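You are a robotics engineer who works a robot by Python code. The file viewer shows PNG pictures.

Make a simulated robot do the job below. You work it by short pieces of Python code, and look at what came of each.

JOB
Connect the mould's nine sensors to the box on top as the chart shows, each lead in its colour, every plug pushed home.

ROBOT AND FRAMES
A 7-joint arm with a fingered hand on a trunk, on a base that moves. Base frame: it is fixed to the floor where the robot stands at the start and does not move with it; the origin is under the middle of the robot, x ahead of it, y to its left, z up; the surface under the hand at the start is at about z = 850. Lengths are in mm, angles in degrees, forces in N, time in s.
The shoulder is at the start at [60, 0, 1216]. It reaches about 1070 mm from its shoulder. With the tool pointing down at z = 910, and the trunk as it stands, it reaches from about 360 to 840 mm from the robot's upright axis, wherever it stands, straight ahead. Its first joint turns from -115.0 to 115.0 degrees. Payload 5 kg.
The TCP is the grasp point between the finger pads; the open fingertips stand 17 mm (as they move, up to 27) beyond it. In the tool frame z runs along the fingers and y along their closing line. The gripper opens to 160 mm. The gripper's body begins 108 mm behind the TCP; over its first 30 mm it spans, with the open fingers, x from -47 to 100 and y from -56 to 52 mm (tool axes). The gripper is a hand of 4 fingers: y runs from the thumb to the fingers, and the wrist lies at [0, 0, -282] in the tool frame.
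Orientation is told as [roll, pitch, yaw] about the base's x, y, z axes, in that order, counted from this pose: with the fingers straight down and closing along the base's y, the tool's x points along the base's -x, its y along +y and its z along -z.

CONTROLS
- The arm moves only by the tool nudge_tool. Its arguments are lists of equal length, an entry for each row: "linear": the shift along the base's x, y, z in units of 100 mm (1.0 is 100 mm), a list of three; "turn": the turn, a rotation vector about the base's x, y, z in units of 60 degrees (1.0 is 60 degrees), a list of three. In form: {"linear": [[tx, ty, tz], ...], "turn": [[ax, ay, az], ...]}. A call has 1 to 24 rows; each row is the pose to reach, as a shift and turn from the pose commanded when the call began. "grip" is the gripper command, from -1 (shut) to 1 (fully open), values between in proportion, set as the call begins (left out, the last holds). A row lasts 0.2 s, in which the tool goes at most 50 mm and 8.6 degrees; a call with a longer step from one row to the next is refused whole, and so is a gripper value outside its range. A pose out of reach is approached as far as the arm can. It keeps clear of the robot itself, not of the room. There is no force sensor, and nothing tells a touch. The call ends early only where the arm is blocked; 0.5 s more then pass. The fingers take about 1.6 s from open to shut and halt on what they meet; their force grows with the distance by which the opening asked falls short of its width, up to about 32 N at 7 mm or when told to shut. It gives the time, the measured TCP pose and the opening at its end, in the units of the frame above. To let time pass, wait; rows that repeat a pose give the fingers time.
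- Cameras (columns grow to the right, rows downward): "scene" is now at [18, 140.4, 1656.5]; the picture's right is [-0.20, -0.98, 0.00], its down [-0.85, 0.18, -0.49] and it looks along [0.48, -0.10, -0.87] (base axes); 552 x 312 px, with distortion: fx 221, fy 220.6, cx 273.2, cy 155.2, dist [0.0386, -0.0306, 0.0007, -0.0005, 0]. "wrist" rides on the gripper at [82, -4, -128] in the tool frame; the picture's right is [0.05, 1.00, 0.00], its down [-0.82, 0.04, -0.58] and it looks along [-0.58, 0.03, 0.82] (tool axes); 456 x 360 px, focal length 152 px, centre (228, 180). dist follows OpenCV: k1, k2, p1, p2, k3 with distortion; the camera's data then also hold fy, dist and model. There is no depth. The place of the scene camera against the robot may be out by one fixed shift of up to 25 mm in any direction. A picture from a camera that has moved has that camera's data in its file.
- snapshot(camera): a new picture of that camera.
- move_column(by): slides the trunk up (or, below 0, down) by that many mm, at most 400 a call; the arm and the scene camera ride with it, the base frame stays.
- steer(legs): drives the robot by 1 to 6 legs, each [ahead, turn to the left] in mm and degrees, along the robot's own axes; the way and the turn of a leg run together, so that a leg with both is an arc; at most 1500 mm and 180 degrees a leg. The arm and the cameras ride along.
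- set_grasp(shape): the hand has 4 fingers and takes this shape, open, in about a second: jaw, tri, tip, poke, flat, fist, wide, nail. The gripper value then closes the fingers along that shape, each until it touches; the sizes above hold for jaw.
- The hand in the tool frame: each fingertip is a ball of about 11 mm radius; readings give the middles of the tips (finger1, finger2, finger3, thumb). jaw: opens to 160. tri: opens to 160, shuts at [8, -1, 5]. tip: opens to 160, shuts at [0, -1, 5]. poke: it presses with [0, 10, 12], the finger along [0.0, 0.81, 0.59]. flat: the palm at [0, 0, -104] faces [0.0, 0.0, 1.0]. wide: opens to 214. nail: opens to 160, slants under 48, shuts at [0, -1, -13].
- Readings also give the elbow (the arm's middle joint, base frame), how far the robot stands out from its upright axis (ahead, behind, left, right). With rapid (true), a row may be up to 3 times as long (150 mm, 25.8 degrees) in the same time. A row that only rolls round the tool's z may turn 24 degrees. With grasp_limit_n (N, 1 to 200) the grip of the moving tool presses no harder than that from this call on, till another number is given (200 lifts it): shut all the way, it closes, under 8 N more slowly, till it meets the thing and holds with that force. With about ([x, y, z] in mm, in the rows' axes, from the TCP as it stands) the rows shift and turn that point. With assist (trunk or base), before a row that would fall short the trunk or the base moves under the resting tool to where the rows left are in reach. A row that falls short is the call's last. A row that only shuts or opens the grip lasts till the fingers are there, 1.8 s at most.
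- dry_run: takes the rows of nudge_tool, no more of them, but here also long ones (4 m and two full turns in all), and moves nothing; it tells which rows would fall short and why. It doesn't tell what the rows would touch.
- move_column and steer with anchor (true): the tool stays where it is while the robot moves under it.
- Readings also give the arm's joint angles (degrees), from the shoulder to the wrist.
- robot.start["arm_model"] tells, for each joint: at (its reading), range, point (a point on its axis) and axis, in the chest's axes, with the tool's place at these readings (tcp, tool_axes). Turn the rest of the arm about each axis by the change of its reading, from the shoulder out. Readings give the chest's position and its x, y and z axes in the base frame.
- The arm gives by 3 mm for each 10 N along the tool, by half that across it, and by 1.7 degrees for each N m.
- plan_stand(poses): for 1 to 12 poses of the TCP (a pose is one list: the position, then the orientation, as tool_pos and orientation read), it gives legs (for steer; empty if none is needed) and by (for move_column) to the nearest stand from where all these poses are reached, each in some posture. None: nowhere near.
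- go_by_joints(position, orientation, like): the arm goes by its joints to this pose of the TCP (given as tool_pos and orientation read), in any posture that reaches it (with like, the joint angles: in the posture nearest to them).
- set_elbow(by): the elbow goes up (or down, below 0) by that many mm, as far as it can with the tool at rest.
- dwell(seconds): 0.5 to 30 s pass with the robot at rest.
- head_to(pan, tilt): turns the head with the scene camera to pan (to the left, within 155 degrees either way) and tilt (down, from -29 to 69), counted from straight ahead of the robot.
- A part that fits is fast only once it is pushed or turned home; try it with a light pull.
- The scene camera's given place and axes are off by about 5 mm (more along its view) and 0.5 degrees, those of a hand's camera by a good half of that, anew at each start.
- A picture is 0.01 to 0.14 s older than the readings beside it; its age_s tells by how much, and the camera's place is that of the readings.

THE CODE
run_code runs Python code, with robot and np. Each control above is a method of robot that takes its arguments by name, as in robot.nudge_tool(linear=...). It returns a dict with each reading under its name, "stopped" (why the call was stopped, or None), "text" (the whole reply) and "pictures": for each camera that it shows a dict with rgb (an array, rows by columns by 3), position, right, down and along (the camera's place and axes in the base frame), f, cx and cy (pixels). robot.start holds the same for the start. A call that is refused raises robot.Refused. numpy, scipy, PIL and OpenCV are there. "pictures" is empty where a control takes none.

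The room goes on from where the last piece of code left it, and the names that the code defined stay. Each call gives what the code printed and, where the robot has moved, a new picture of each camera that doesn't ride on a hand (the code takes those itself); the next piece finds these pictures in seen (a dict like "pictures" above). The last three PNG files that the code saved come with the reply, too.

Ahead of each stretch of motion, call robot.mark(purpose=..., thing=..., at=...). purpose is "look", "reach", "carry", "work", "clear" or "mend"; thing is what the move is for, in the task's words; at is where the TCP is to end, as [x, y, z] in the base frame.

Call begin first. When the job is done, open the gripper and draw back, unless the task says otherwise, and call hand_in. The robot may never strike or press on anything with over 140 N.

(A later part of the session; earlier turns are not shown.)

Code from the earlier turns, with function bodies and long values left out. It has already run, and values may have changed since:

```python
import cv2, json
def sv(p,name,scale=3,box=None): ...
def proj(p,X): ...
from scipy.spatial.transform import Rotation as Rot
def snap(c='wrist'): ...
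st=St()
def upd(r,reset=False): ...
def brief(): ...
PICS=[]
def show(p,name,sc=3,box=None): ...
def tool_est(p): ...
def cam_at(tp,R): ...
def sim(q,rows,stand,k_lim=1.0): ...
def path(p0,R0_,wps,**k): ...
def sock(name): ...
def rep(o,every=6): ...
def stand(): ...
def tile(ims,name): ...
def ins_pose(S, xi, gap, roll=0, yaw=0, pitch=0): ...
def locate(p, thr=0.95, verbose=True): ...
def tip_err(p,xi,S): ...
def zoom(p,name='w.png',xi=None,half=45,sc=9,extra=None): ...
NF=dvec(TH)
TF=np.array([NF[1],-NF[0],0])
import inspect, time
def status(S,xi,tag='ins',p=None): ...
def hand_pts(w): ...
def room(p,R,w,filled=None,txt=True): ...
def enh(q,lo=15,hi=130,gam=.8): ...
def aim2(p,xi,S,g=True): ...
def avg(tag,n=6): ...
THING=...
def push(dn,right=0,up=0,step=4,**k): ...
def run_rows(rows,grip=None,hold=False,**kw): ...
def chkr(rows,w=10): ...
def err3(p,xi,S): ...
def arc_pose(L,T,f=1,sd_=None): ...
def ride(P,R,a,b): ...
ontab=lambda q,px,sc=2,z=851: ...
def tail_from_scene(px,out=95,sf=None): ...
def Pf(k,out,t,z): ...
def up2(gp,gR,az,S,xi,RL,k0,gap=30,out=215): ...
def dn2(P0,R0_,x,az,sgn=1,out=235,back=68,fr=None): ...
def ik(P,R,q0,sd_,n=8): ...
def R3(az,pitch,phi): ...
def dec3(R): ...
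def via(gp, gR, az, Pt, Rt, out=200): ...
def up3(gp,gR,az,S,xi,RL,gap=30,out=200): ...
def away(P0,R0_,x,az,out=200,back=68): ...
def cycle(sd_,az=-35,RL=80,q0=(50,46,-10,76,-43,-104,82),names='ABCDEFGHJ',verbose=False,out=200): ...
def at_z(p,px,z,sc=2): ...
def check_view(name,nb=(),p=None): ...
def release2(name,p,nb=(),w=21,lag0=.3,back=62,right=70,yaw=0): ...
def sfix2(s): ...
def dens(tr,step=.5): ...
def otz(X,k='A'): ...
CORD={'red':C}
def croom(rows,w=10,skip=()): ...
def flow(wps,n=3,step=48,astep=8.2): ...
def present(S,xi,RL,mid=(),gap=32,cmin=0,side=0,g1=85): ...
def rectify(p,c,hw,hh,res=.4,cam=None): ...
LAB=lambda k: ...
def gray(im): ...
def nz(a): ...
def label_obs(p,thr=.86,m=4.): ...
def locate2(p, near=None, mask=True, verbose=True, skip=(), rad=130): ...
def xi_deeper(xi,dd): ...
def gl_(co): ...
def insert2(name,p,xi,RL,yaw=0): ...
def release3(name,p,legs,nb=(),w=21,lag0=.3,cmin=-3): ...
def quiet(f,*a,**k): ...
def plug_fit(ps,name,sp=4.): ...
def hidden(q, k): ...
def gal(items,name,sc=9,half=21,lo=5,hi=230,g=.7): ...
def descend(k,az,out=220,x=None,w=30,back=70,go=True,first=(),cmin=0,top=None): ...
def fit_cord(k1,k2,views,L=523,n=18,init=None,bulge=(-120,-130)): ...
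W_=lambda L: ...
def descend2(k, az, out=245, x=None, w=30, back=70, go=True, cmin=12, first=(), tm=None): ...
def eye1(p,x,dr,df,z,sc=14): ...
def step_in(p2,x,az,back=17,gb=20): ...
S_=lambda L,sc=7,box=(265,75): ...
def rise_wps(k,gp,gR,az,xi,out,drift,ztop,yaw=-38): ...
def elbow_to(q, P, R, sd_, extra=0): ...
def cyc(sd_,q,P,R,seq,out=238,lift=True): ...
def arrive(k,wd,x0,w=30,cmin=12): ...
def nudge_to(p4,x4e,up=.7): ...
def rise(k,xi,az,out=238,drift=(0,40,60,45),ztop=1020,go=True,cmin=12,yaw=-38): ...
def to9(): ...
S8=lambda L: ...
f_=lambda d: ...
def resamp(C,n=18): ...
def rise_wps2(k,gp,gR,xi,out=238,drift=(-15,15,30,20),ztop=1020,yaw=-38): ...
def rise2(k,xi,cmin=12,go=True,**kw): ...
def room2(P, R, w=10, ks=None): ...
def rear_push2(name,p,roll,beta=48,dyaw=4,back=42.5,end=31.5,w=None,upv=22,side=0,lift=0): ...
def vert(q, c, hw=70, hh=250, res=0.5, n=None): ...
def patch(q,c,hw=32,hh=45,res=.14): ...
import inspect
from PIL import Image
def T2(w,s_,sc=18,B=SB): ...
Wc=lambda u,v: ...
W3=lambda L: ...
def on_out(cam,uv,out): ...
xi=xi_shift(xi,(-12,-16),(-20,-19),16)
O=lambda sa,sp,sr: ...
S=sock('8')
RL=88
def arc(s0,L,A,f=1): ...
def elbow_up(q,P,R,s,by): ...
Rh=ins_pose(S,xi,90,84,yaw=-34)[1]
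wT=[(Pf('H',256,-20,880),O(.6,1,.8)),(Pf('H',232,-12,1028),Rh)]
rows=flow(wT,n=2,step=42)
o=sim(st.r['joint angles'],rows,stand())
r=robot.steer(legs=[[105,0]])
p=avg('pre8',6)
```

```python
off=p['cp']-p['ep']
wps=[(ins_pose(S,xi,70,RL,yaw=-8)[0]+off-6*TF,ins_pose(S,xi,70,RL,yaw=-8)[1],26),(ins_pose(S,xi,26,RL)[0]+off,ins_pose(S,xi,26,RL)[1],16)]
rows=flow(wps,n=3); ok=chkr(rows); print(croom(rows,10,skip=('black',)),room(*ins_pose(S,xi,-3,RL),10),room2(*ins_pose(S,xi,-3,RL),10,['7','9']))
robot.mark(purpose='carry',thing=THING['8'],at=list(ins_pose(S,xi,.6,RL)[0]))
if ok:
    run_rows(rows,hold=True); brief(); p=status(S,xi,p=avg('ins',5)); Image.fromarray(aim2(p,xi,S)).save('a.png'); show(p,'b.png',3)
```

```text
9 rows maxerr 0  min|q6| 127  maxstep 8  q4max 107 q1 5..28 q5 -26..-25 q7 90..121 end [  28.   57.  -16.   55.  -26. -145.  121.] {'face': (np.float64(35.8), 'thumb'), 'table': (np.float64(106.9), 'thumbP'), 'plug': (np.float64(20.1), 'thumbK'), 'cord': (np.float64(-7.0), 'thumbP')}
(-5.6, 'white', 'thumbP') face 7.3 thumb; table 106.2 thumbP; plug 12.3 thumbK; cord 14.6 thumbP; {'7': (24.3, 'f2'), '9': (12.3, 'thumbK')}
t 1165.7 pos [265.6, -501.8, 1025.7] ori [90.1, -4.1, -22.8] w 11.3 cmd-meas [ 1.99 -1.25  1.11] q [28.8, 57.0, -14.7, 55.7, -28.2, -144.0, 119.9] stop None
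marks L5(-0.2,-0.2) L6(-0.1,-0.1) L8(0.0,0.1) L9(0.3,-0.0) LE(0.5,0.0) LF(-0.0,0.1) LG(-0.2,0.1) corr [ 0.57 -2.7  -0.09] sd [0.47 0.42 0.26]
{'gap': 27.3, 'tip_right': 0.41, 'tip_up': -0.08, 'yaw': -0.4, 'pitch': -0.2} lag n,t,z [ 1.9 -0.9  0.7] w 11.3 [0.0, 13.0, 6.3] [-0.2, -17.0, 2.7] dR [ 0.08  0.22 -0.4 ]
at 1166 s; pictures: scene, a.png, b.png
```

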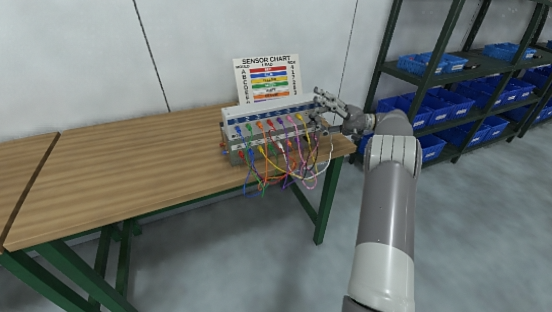

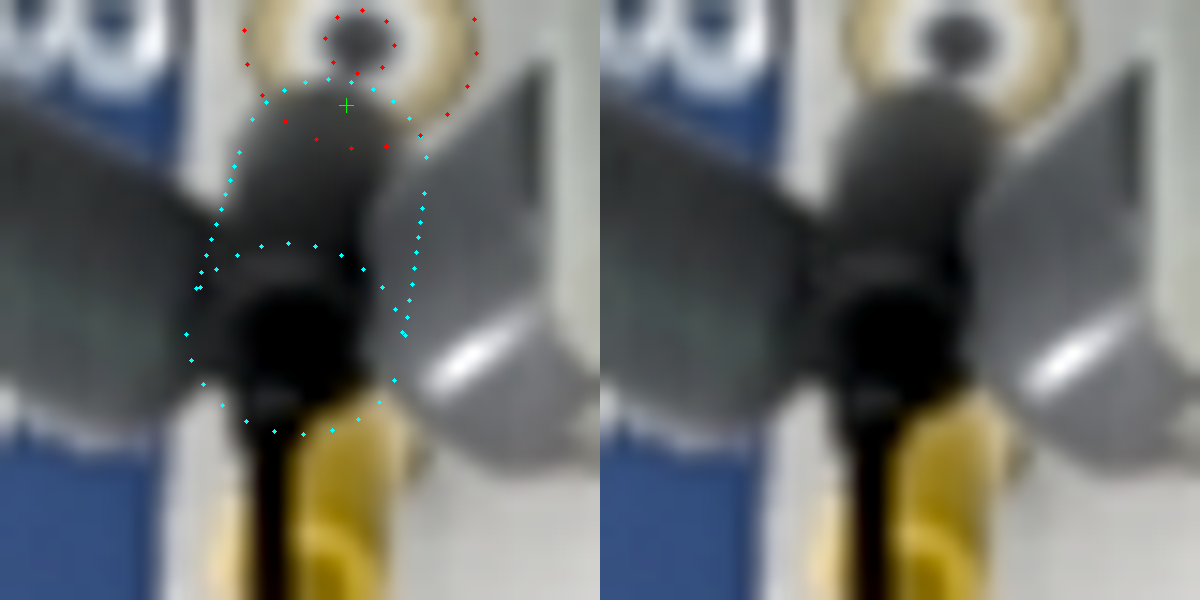

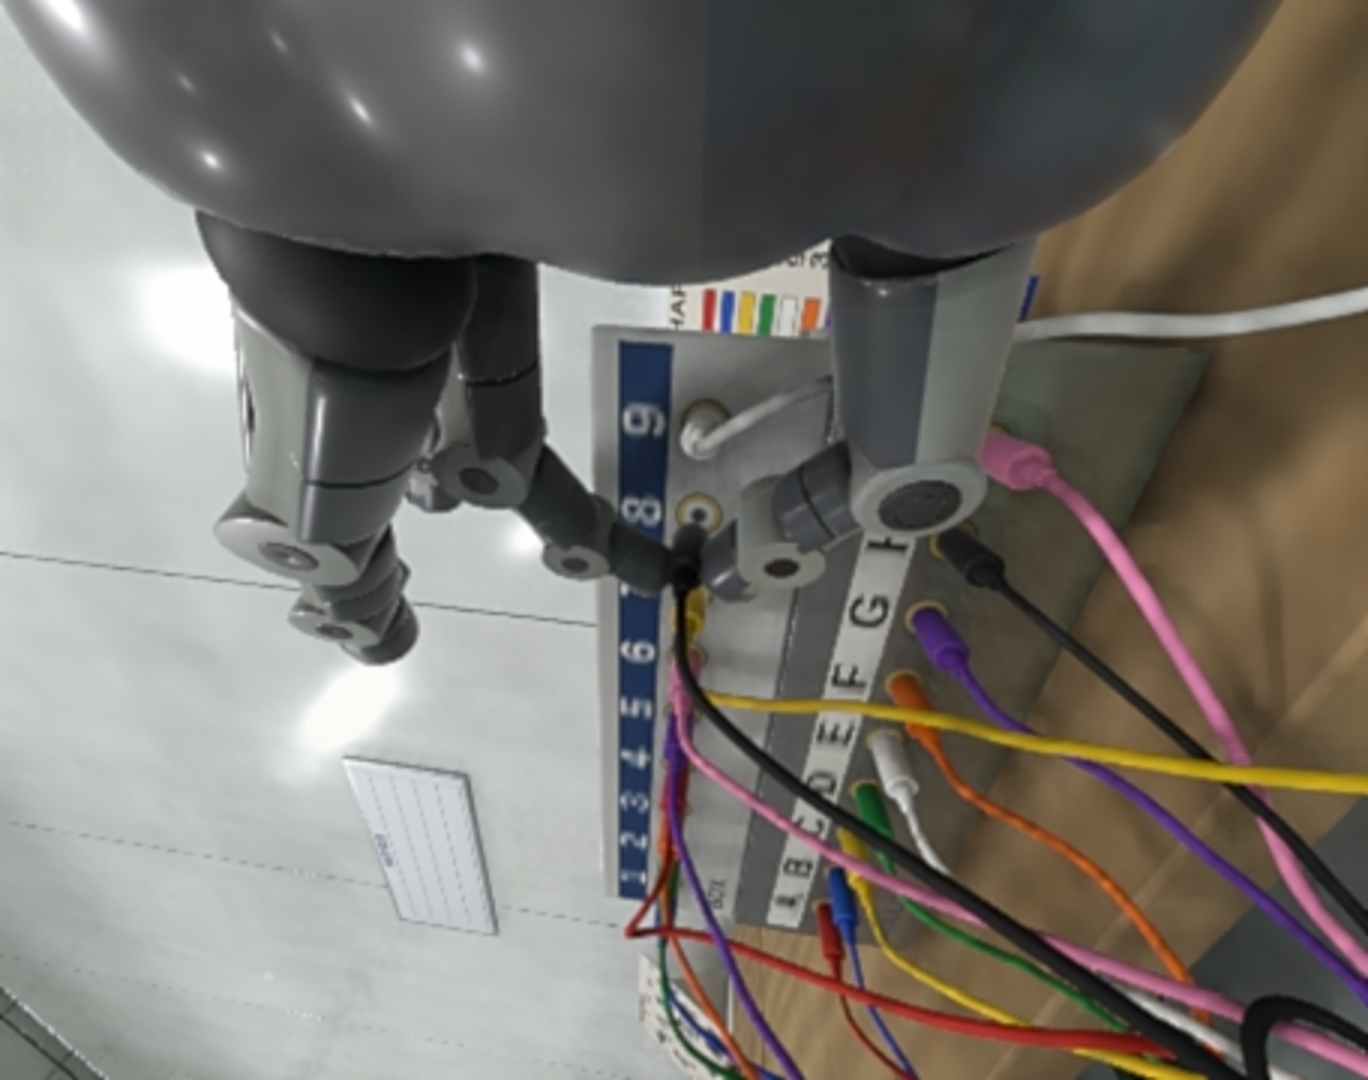

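```python
p=insert2('8',p,xi,RL)
```

```text
gap 15.6 tip [-0.6 -1. ] lag 0.5 -0.5 1.7 f3 18.2 yaw 0.3 pitch 0.1 [0.0, 13.0, 6.3] [-0.2, -17.0, 2.7]
gap 13.9 tip [0.2 0.4] lag -0.1 -0.7 1.4 f3 16.5 yaw 0.3 pitch 0.1 [0.0, 13.0, 6.3] [-0.2, -17.0, 2.7]
gap 7.0 tip [ 0.5 -1. ] lag 0.9 -1.0 2.5 f3 9.4 yaw 0.4 pitch -0.0 [0.0, 13.0, 6.3] [-0.2, -17.0, 2.7]
gap 0.1 tip [ 0.1 -0.3] lag 3.0 -1.0 2.8 f3 2.1 yaw 0.6 pitch -0.2 [0.0, 13.0, 6.3] [-0.2, -17.0, 2.7]
gap -0.7 tip [ 0.3 -0.2] lag 7.2 -1.3 3.1 f3 1.2 yaw 0.7 pitch -0.2 [0.0, 12.5, 5.0] [-0.2, -17.0, 2.7]
at 1174 s; pictures: scene, a.png
```

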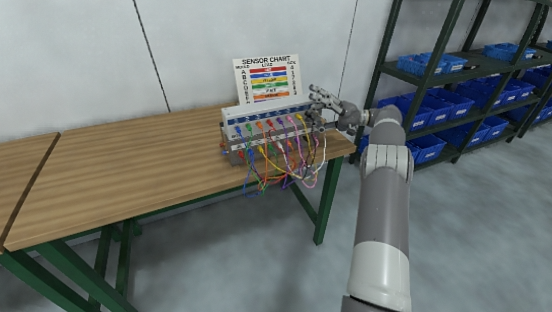

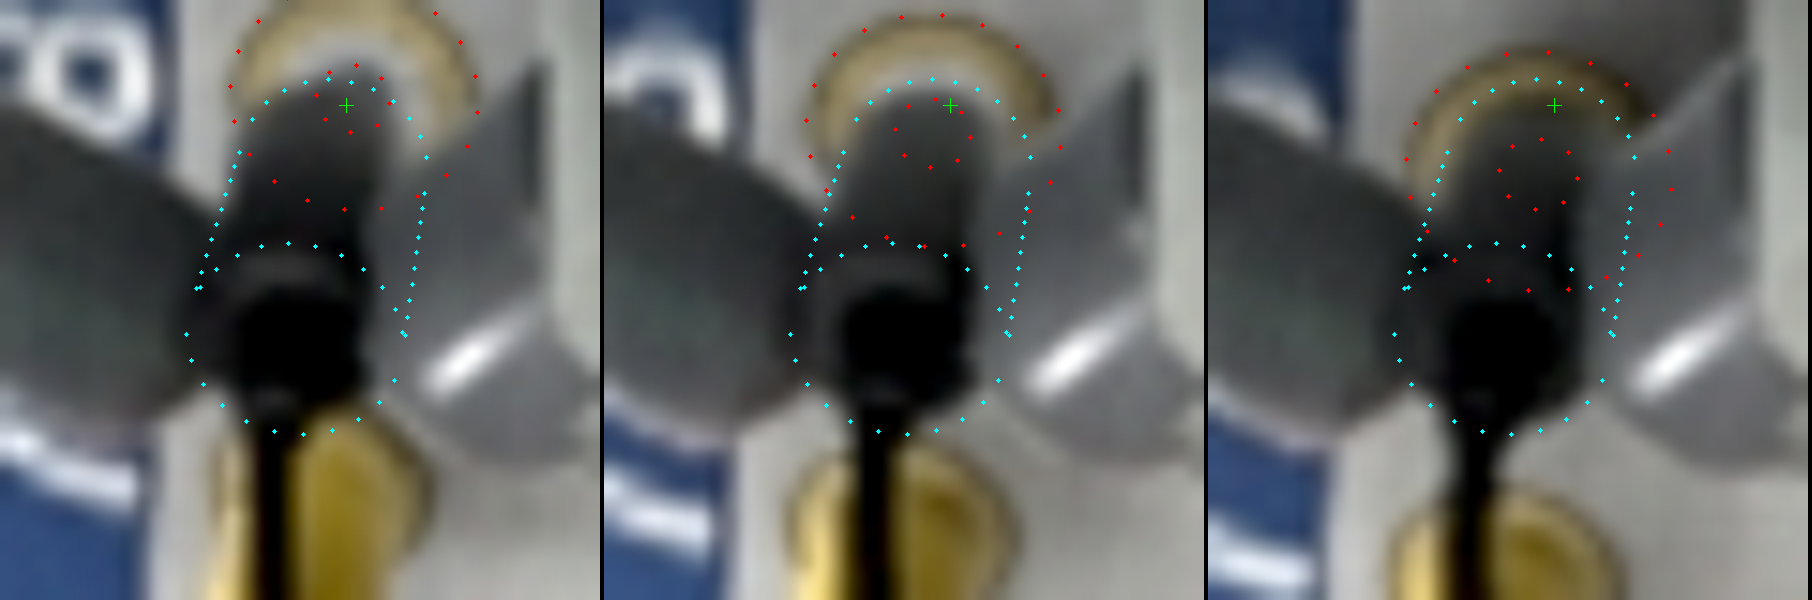

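```python
lag=p['cp']-p['ep']; P0=st.cp-((lag@NF)-1.2)*NF
legs=[(28,11,0),(70,17,0),(110,40,8)]
rows=path(P0,st.cR,[(P0-l[0]*NF+l[1]*TF+[0,0,l[2]],st.cR,10) for l in legs]); print([room2(r_[0],r_[1],21,['8','9']) for r_ in rows[:8]])
if min(room2(r_[0],r_[1],21,['9'])['9'][0] for r_ in rows)>5:
    p=release3('8',p,legs,nb=('7','9'),lag0=1.2,cmin=-40)
```

```text
[{'8': (-0.6, 'thumb'), '9': (12.3, 'thumbK')}, {'8': (1.0, 'thumb'), '9': (12.4, 'thumbK')}, {'8': (4.4, 'thumb'), '9': (13.1, 'thumbK')}, {'8': (6.6, 'thumb'), '9': (13.8, 'thumbK')}, {'8': (11.0, 'thumb'), '9': (17.4, 'thumbK')}, {'8': (17.3, 'thumb'), '9': (22.1, 'thumb')}, {'8': (24.5, 'thumb'), '9': (27.4, 'thumb')}, {'8': (32.1, 'thumb'), '9': (33.7, 'thumb')}]
(-12.1, 'white', 'thumbM') {'face': (17.0, 'thumb'), 'table': (105.5, 'thumbP'), 'plug': (12.1, 'thumbK'), 'cord': (-8.1, 'thumbK')}
eased lag [ 1.8 -1.1  3.1] moved back 0.6
t 1177.6 pos [190.5, -549.9, 1035.8] ori [90.2, -4.5, -22.2] w 21.7 cmd-meas [-0.15 -2.89  1.44] q [40.5, 51.8, -3.9, 62.8, -36.5, -149.2, 119.9] stop None
marks L7(0.0,0.1) L8(-0.2,-0.1) L9(-0.1,-0.0) LG(0.0,-0.1) corr [ 0.35 -1.18  0.3 ] sd [0.76 0.63 0.4 ]
8 gap,right,up,yaw,pitch [ 0.53 -0.11  0.02  1.5   1.2 ] rms 6.5
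7 gap,right,up,yaw,pitch [ 1.13  0.    0.02 -0.2   0.16] rms 7.5
9 gap,right,up,yaw,pitch [-0.85 -0.1  -0.11 -2.03  0.39] rms 11.7
at 1178 s; pictures: scene, a.png, b.png
```

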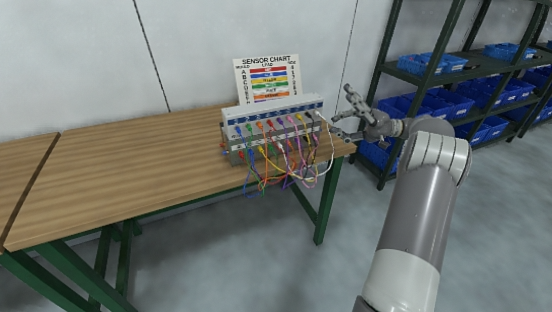

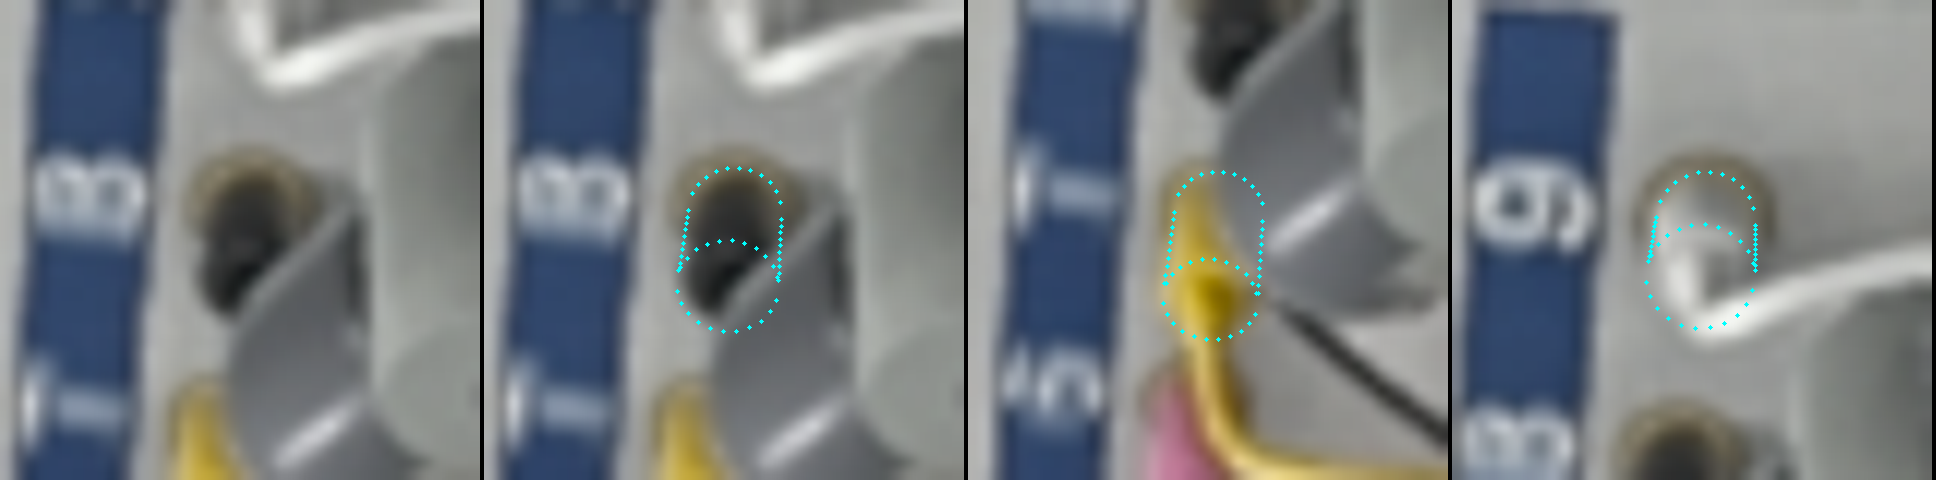

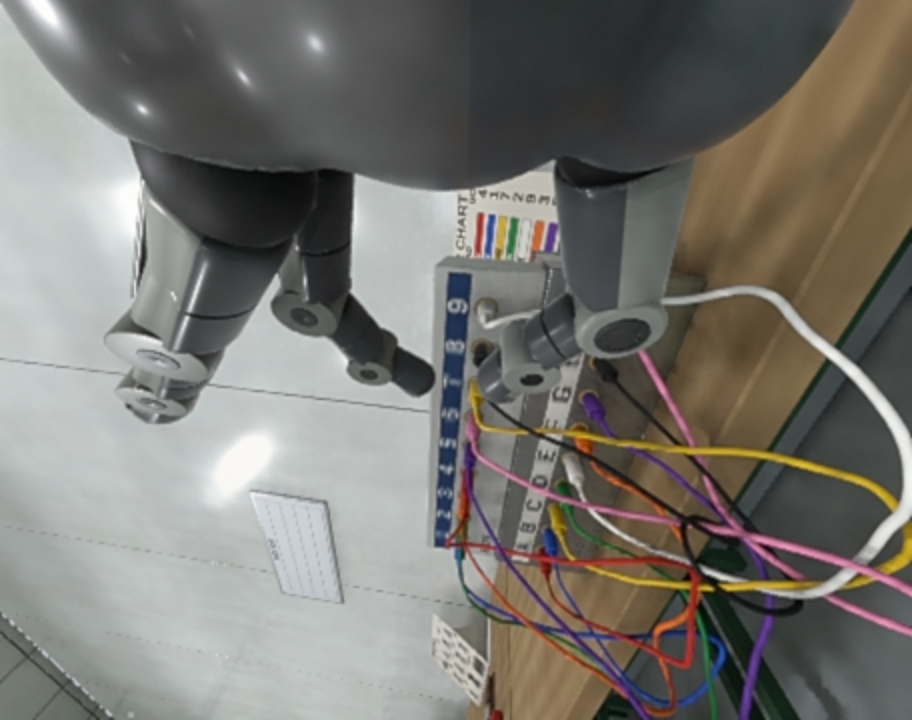

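```python
pi_=[q for q in PICS if q['tag']=='ins'][-1]; pc8=p; pp=[q for q in PICS if q['tag']=='pre8'][-1]
gal([[(pi_,k) for k in 'EFGHJ'],[(pp,k) for k in 'EFGHJ'],[(pi_,k) for k in 'ABCD9'],[(pp,k) for k in '34567']],'a.png',sc=8,half=22)
ss=[snap('scene') for _ in range(16)]; s=ss[-1]; s['rgb']=np.mean([q['rgb'].astype(float) for q in ss],0).round().astype(np.uint8); sv(s,'b.png',10,(210,85,360,205))
```

```text
at 1178 s; pictures: a.png, b.png
```

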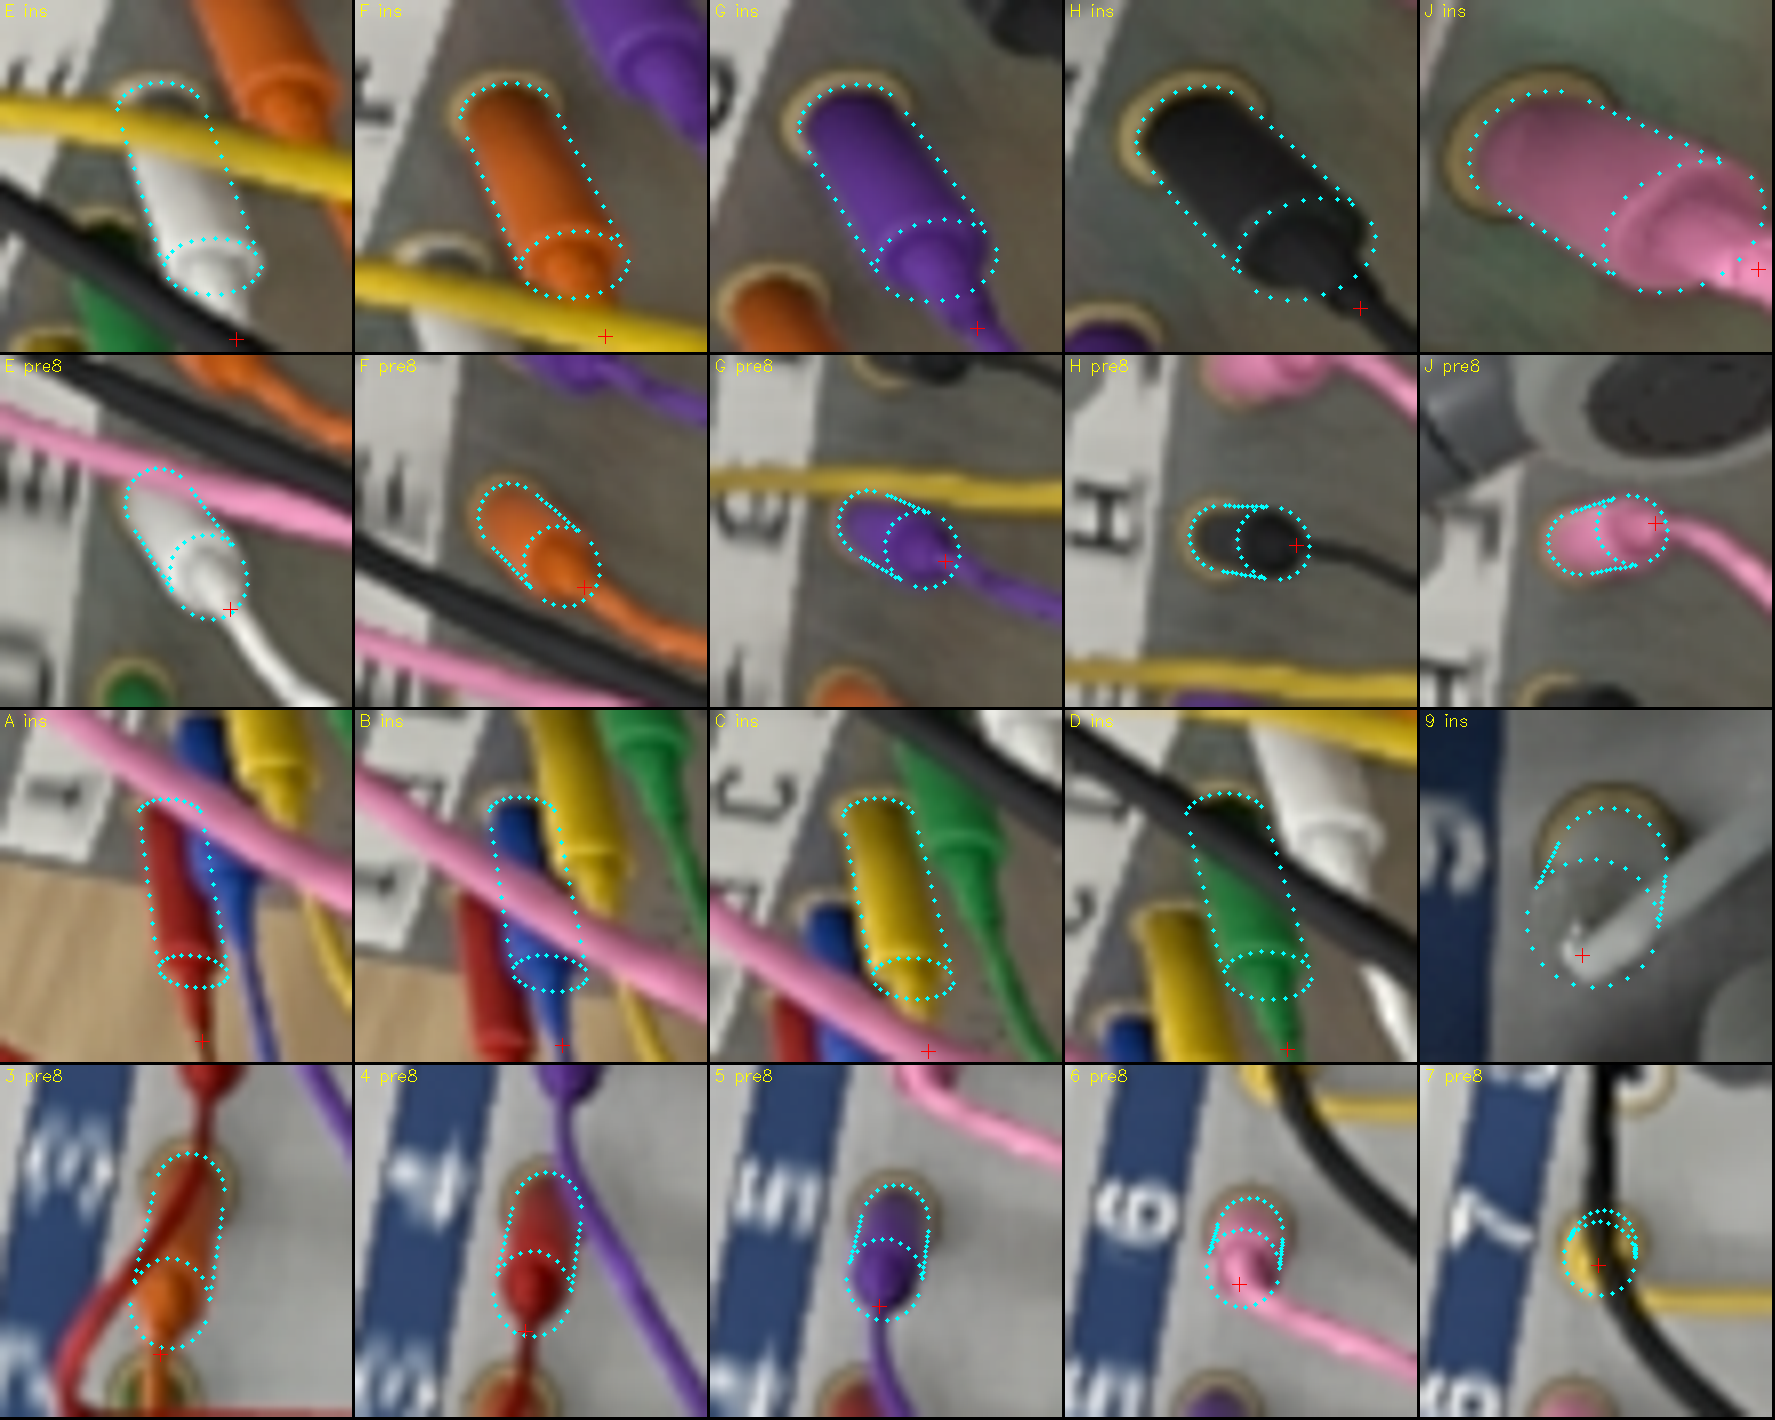

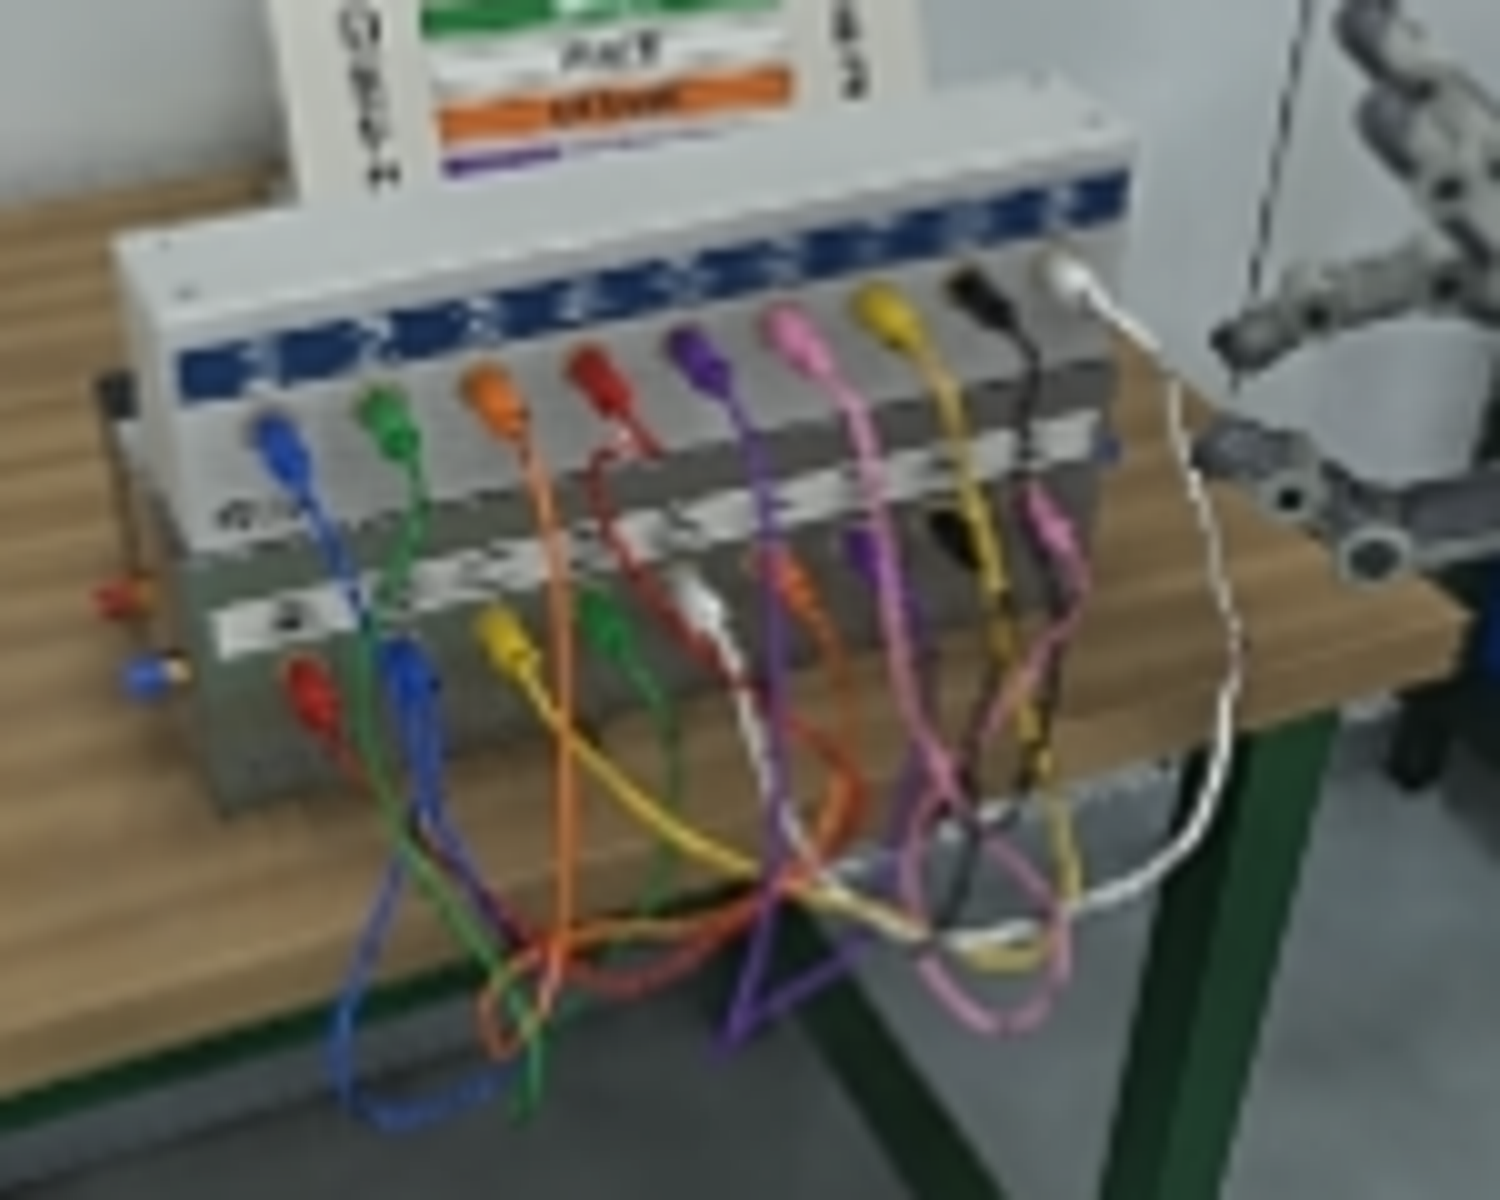

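```python
Hh,_=hand_pts(21); BK=list('123456789'); SK=np.array([sock(k) for k in BK]); CALL=np.concatenate([C[::6] for k_,C in CORD.items() if k_!='black']+[SK-30*NF,SK-60*NF,SK-90*NF-[0,0,15]])
def score(P,R):
    cam=cam_at(P,R); o=cam['position']; X=P+Hh[:,:3]@R.T; out=[]
    for S_ in SK:
        Q=np.array([S_-1*NF,S_-28*NF,S_-29*NF])
        if ((Q-o)@cam['along']).min()<40: out.append(0); continue
        uv=proj(cam,Q)
        if not(uv[:,0].min()>20 and uv[:,0].max()<436 and uv[:,1].min()>16 and uv[:,1].max()<250): out.append(0); continue
        m=99
        for q_ in Q[:2]:
            v=q_-o; L=np.linalg.norm(v); v=v/L; a_=(X-o)@v; d=np.linalg.norm(X-o-a_[:,None]*v,axis=1)-Hh[:,3]; sel=(a_>45)&(a_<L); m=min(m,d[sel].min() if sel.any() else 99)
        v=o-(S_-14*NF); sep=40*np.sqrt(1-(v@TF/np.linalg.norm(v))**2)
        out.append(np.linalg.norm(uv[2]-uv[1]) if m>12 and sep>20 and (S_-o)@NF>12 else 0)
    s_=(X-sock('5'))@NF; t_=(X-sock('5'))@TF
    db=(np.linalg.norm(np.maximum(0,np.c_[np.maximum(-s_,s_-260),abs(t_)-205,X[:,2]-1075]),axis=1)-Hh[:,3]).min()
    dc=(np.linalg.norm(X[:,None]-CALL,axis=2).min(1)-Hh[:,3]).min()
    return np.array(out),min(db,dc)
rng=np.random.default_rng(1); best=[]
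for i in range(30000):
    R=Rot.from_rotvec(rng.normal(size=3)*.9).as_matrix()@st.cR; oc=Pf('8',rng.uniform(15,130),rng.uniform(-170,60),rng.uniform(1110,1260)); P=oc-R@[82,-4,-128]
    if P[2]<1040: continue
    sc_,cl=score(P,R)
    if cl>28 and sc_[5:].min()>.55: best.append((sc_,cl,P,R,np.degrees(Rot.from_matrix(R@st.cR.T).magnitude())))
print(len(best))
for lim in (60,80,100,120,180):
    c_=[b_ for b_ in best if b_[4]<lim]
    for b_ in sorted(c_,key=lambda b_:-(b_[0][5:].min()+b_[0].mean()+.5*b_[0][3]))[:3]:
        rows=flow([(st.cp+[-10,0,70],st.cR),(b_[2],b_[3])]); o=sim(st.r['joint angles'],rows,stand())
        print(lim,b_[0].round(2),int(b_[1]),otz(b_[2],'8')[0],dec3(b_[3]).round(0),int(b_[4]),rep(o)[:36],o[-1][0].round(0))
```

```text
242
60 [0.   0.   0.   1.65 1.63 1.63 1.66 1.75 1.87] 40 [ -76.  -57. 1153.] [ 54.  31. -72.] 42 maxerr 9  min|q6| 114  maxstep 25  q [  20.   60.  -27.    9.  -59. -114.  168.]
60 [0.   0.   0.   1.45 1.36 1.33 1.33 1.37 1.43] 61 [ -29. -115. 1165.] [  31.   43. -120.] 54 maxerr 0  min|q6| 93  maxstep 9  q4m [-18.  33. -58.  62. -80. -93. 111.]
60 [0.   0.   0.   1.45 1.38 1.33 1.32 1.32 1.34] 47 [ -69.  -64. 1153.] [ 51.  45. -79.] 52 maxerr 18  min|q6| 117  maxstep 23   [  16.   56.  -33.   10.  -66. -117.  166.]
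80 [0.   0.   0.   1.65 1.63 1.63 1.66 1.75 1.87] 40 [ -76.  -57. 1153.] [ 54.  31. -72.] 42 maxerr 9  min|q6| 114  maxstep 25  q [  20.   60.  -27.    9.  -59. -114.  168.]
80 [1.29 1.26 1.23 1.19 1.17 1.18 1.24 1.41 1.72] 40 [ -15.  -57. 1136.] [  32.   45. -157.] 71 maxerr 0  min|q6| 103  maxstep 7  q4 [ -13.   40.  -65.   59.  -69. -103.   73.]
80 [0.   0.   0.   1.45 1.36 1.33 1.33 1.37 1.43] 61 [ -29. -115. 1165.] [  31.   43. -120.] 54 maxerr 0  min|q6| 93  maxstep 9  q4m [-18.  33. -58.  62. -80. -93. 111.]
100 [0.   0.   0.   1.65 1.63 1.63 1.66 1.75 1.87] 40 [ -76.  -57. 1153.] [ 54.  31. -72.] 42 maxerr 9  min|q6| 114  maxstep 25  q [  20.   60.  -27.    9.  -59. -114.  168.]
100 [1.29 1.26 1.23 1.19 1.17 1.18 1.24 1.41 1.72] 40 [ -15.  -57. 1136.] [  32.   45. -157.] 71 maxerr 0  min|q6| 103  maxstep 7  q4 [ -13.   40.  -65.   59.  -69. -103.   73.]
100 [0.   0.   0.   1.43 1.39 1.37 1.39 1.42 1.46] 64 [ -65. -128. 1156.] [ -6.  71. 172.] 91 maxerr 27  min|q6| 120  maxstep 17   [  -5.   51.  -57.   13.  -86. -120.  120.]
120 [0.   0.   0.   1.65 1.63 1.63 1.66 1.75 1.87] 40 [ -76.  -57. 1153.] [ 54.  31. -72.] 42 maxerr 9  min|q6| 114  maxstep 25  q [  20.   60.  -27.    9.  -59. -114.  168.]
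120 [1.29 1.26 1.23 1.19 1.17 1.18 1.24 1.41 1.72] 40 [ -15.  -57. 1136.] [  32.   45. -157.] 71 maxerr 0  min|q6| 103  maxstep 7  q4 [ -13.   40.  -65.   59.  -69. -103.   73.]
120 [0.   0.   0.   1.43 1.39 1.37 1.39 1.42 1.46] 64 [ -65. -128. 1156.] [ -6.  71. 172.] 91 maxerr 27  min|q6| 120  maxstep 17   [  -5.   51.  -57.   13.  -86. -120.  120.]
180 [0.   0.   0.   1.65 1.63 1.63 1.66 1.75 1.87] 40 [ -76.  -57. 1153.] [ 54.  31. -72.] 42 maxerr 9  min|q6| 114  maxstep 25  q [  20.   60.  -27.    9.  -59. -114.  168.]
180 [1.29 1.26 1.23 1.19 1.17 1.18 1.24 1.41 1.72] 40 [ -15.  -57. 1136.] [  32.   45. -157.] 71 maxerr 0  min|q6| 103  maxstep 7  q4 [ -13.   40.  -65.   59.  -69. -103.   73.]
180 [0.   0.   0.   1.43 1.39 1.37 1.39 1.42 1.46] 64 [ -65. -128. 1156.] [ -6.  71. 172.] 91 maxerr 27  min|q6| 120  maxstep 17   [  -5.   51.  -57.   13.  -86. -120.  120.]
at 1178 s; pictures: none, as the robot has not moved
```

```python
b0=[b_ for b_ in best if b_[0].min()>1.1 and b_[4]<80][0]; cur=(b0[0],b0[1],b0[2],b0[3])
def val(sc_,cl,P,R):
    X=P+Hh[:,:3]@R.T; deep=(((X-sock('5'))@NF)+Hh[:,3]).max()
    return sc_.min()+.3*sc_.mean()-.02*max(0,42-cl)-.004*np.degrees(Rot.from_matrix(R@st.cR.T).magnitude())-.01*max(0,deep-100)
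v0=val(*cur)
for i in range(2500):
    R=Rot.from_rotvec(rng.normal(size=3)*.04).as_matrix()@cur[3]; P=cur[2]+rng.normal(size=3)*6; sc_,cl=score(P,R); v=val(sc_,cl,P,R)
    if v>v0: v0=v; cur=(sc_,cl,P,R)
Pv,Rv=cur[2:]; X=Pv+Hh[:,:3]@Rv.T; print(cur[0].round(2),cur[1],otz(Pv,'8'),dec3(Rv).round(0),'cam',otz(cam_at(Pv,Rv)['position'],'8'),'deepest',(((X-sock('5'))@NF)+Hh[:,3]).max().round(0))
Rm=Rot.from_matrix([st.cR,st.cR,Rv]).mean().as_matrix()
rows=flow([(Pf('8',110,20,1130),Rm),(Pv,Rv)]); print(chkr(rows,21),[int(score(*r_)[1]) for r_ in rows],croom(rows,21,skip=('black',)))
```

```text
[1.76 1.69 1.62 1.57 1.55 1.59 1.74 2.03 2.47] 42.63785785341361 [[ -37.  -86. 1137.]] [  26.   49. -160.] cam [[ 112.  -62. 1184.]] deepest 57.0
12 rows maxerr 0  min|q6| 100  maxstep 7  q4max 62 q1 -18..39 q5 -75..-37 q7 80..119 end [ -18.   41.  -68.   56.  -75. -100.   80.] {'face': (np.float64(38.3), 'thumb'), 'table': (np.float64(138.5), 'thumbP'), 'plug': (np.float64(73.8), 'thumb'), 'cord': (np.float64(51.8), 'thumb')}
True [26, 34, 55, 72, 78, 63, 48, 37, 35, 38, 41, 42] (25.2, 'white', 'thumbK')
at 1178 s; pictures: none, as the robot has not moved
```

```python
robot.mark(purpose='look',thing='plugs in the box',at=list(Pv))
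run_rows(rows); brief(); time.sleep(.3); pT=avg('top',10); locate2(pT); show(pT,'b.png',3)
def topview(q,z=1024.4,res=.22,t0=-345,t1=65,o0=-12,o1=62):
    T,O_=np.meshgrid(np.arange(t0,t1,res),np.arange(o0,o1,res)); X=sock('8')-O_.reshape(-1,1)*NF+T.reshape(-1,1)*TF; X[:,2]=z; uv=proj(q['cam'],X)
    im=cv2.remap(q['rgb'],uv[:,0].reshape(T.shape).astype(np.float32),uv[:,1].reshape(T.shape).astype(np.float32),cv2.INTER_LANCZOS4)
    return (np.clip(im/235,0,1)**.8*255).astype(np.uint8)
Image.fromarray(topview(pT)).save('c.png')
gal([[(pT,k) for k in '123'],[(pT,k) for k in '456'],[(pT,k) for k in '789']],'a.png',sc=6,half=40,lo=0,hi=240)
```

```text
t 1180.5 pos [340.2, -404.1, 1136.8] ori [16.7, -37.8, -0.5] w 21.4 cmd-meas [1.84 0.13 0.59] q [-17.0, 38.4, -62.1, 57.1, -81.6, -95.8, 78.5] stop None
marks L1(0.1,-0.1) L2(0.2,0.1) L3(-0.2,-0.0) L4(-0.0,-0.0) L5(-0.0,0.0) L6(0.0,-0.0) L7(0.0,0.0) L8(0.0,0.0) L9(-0.0,0.0) corr [-0.32  0.3   0.13] sd [0.26 0.19 0.21]
at 1180 s; pictures: scene, b.png, c.png, a.png
```

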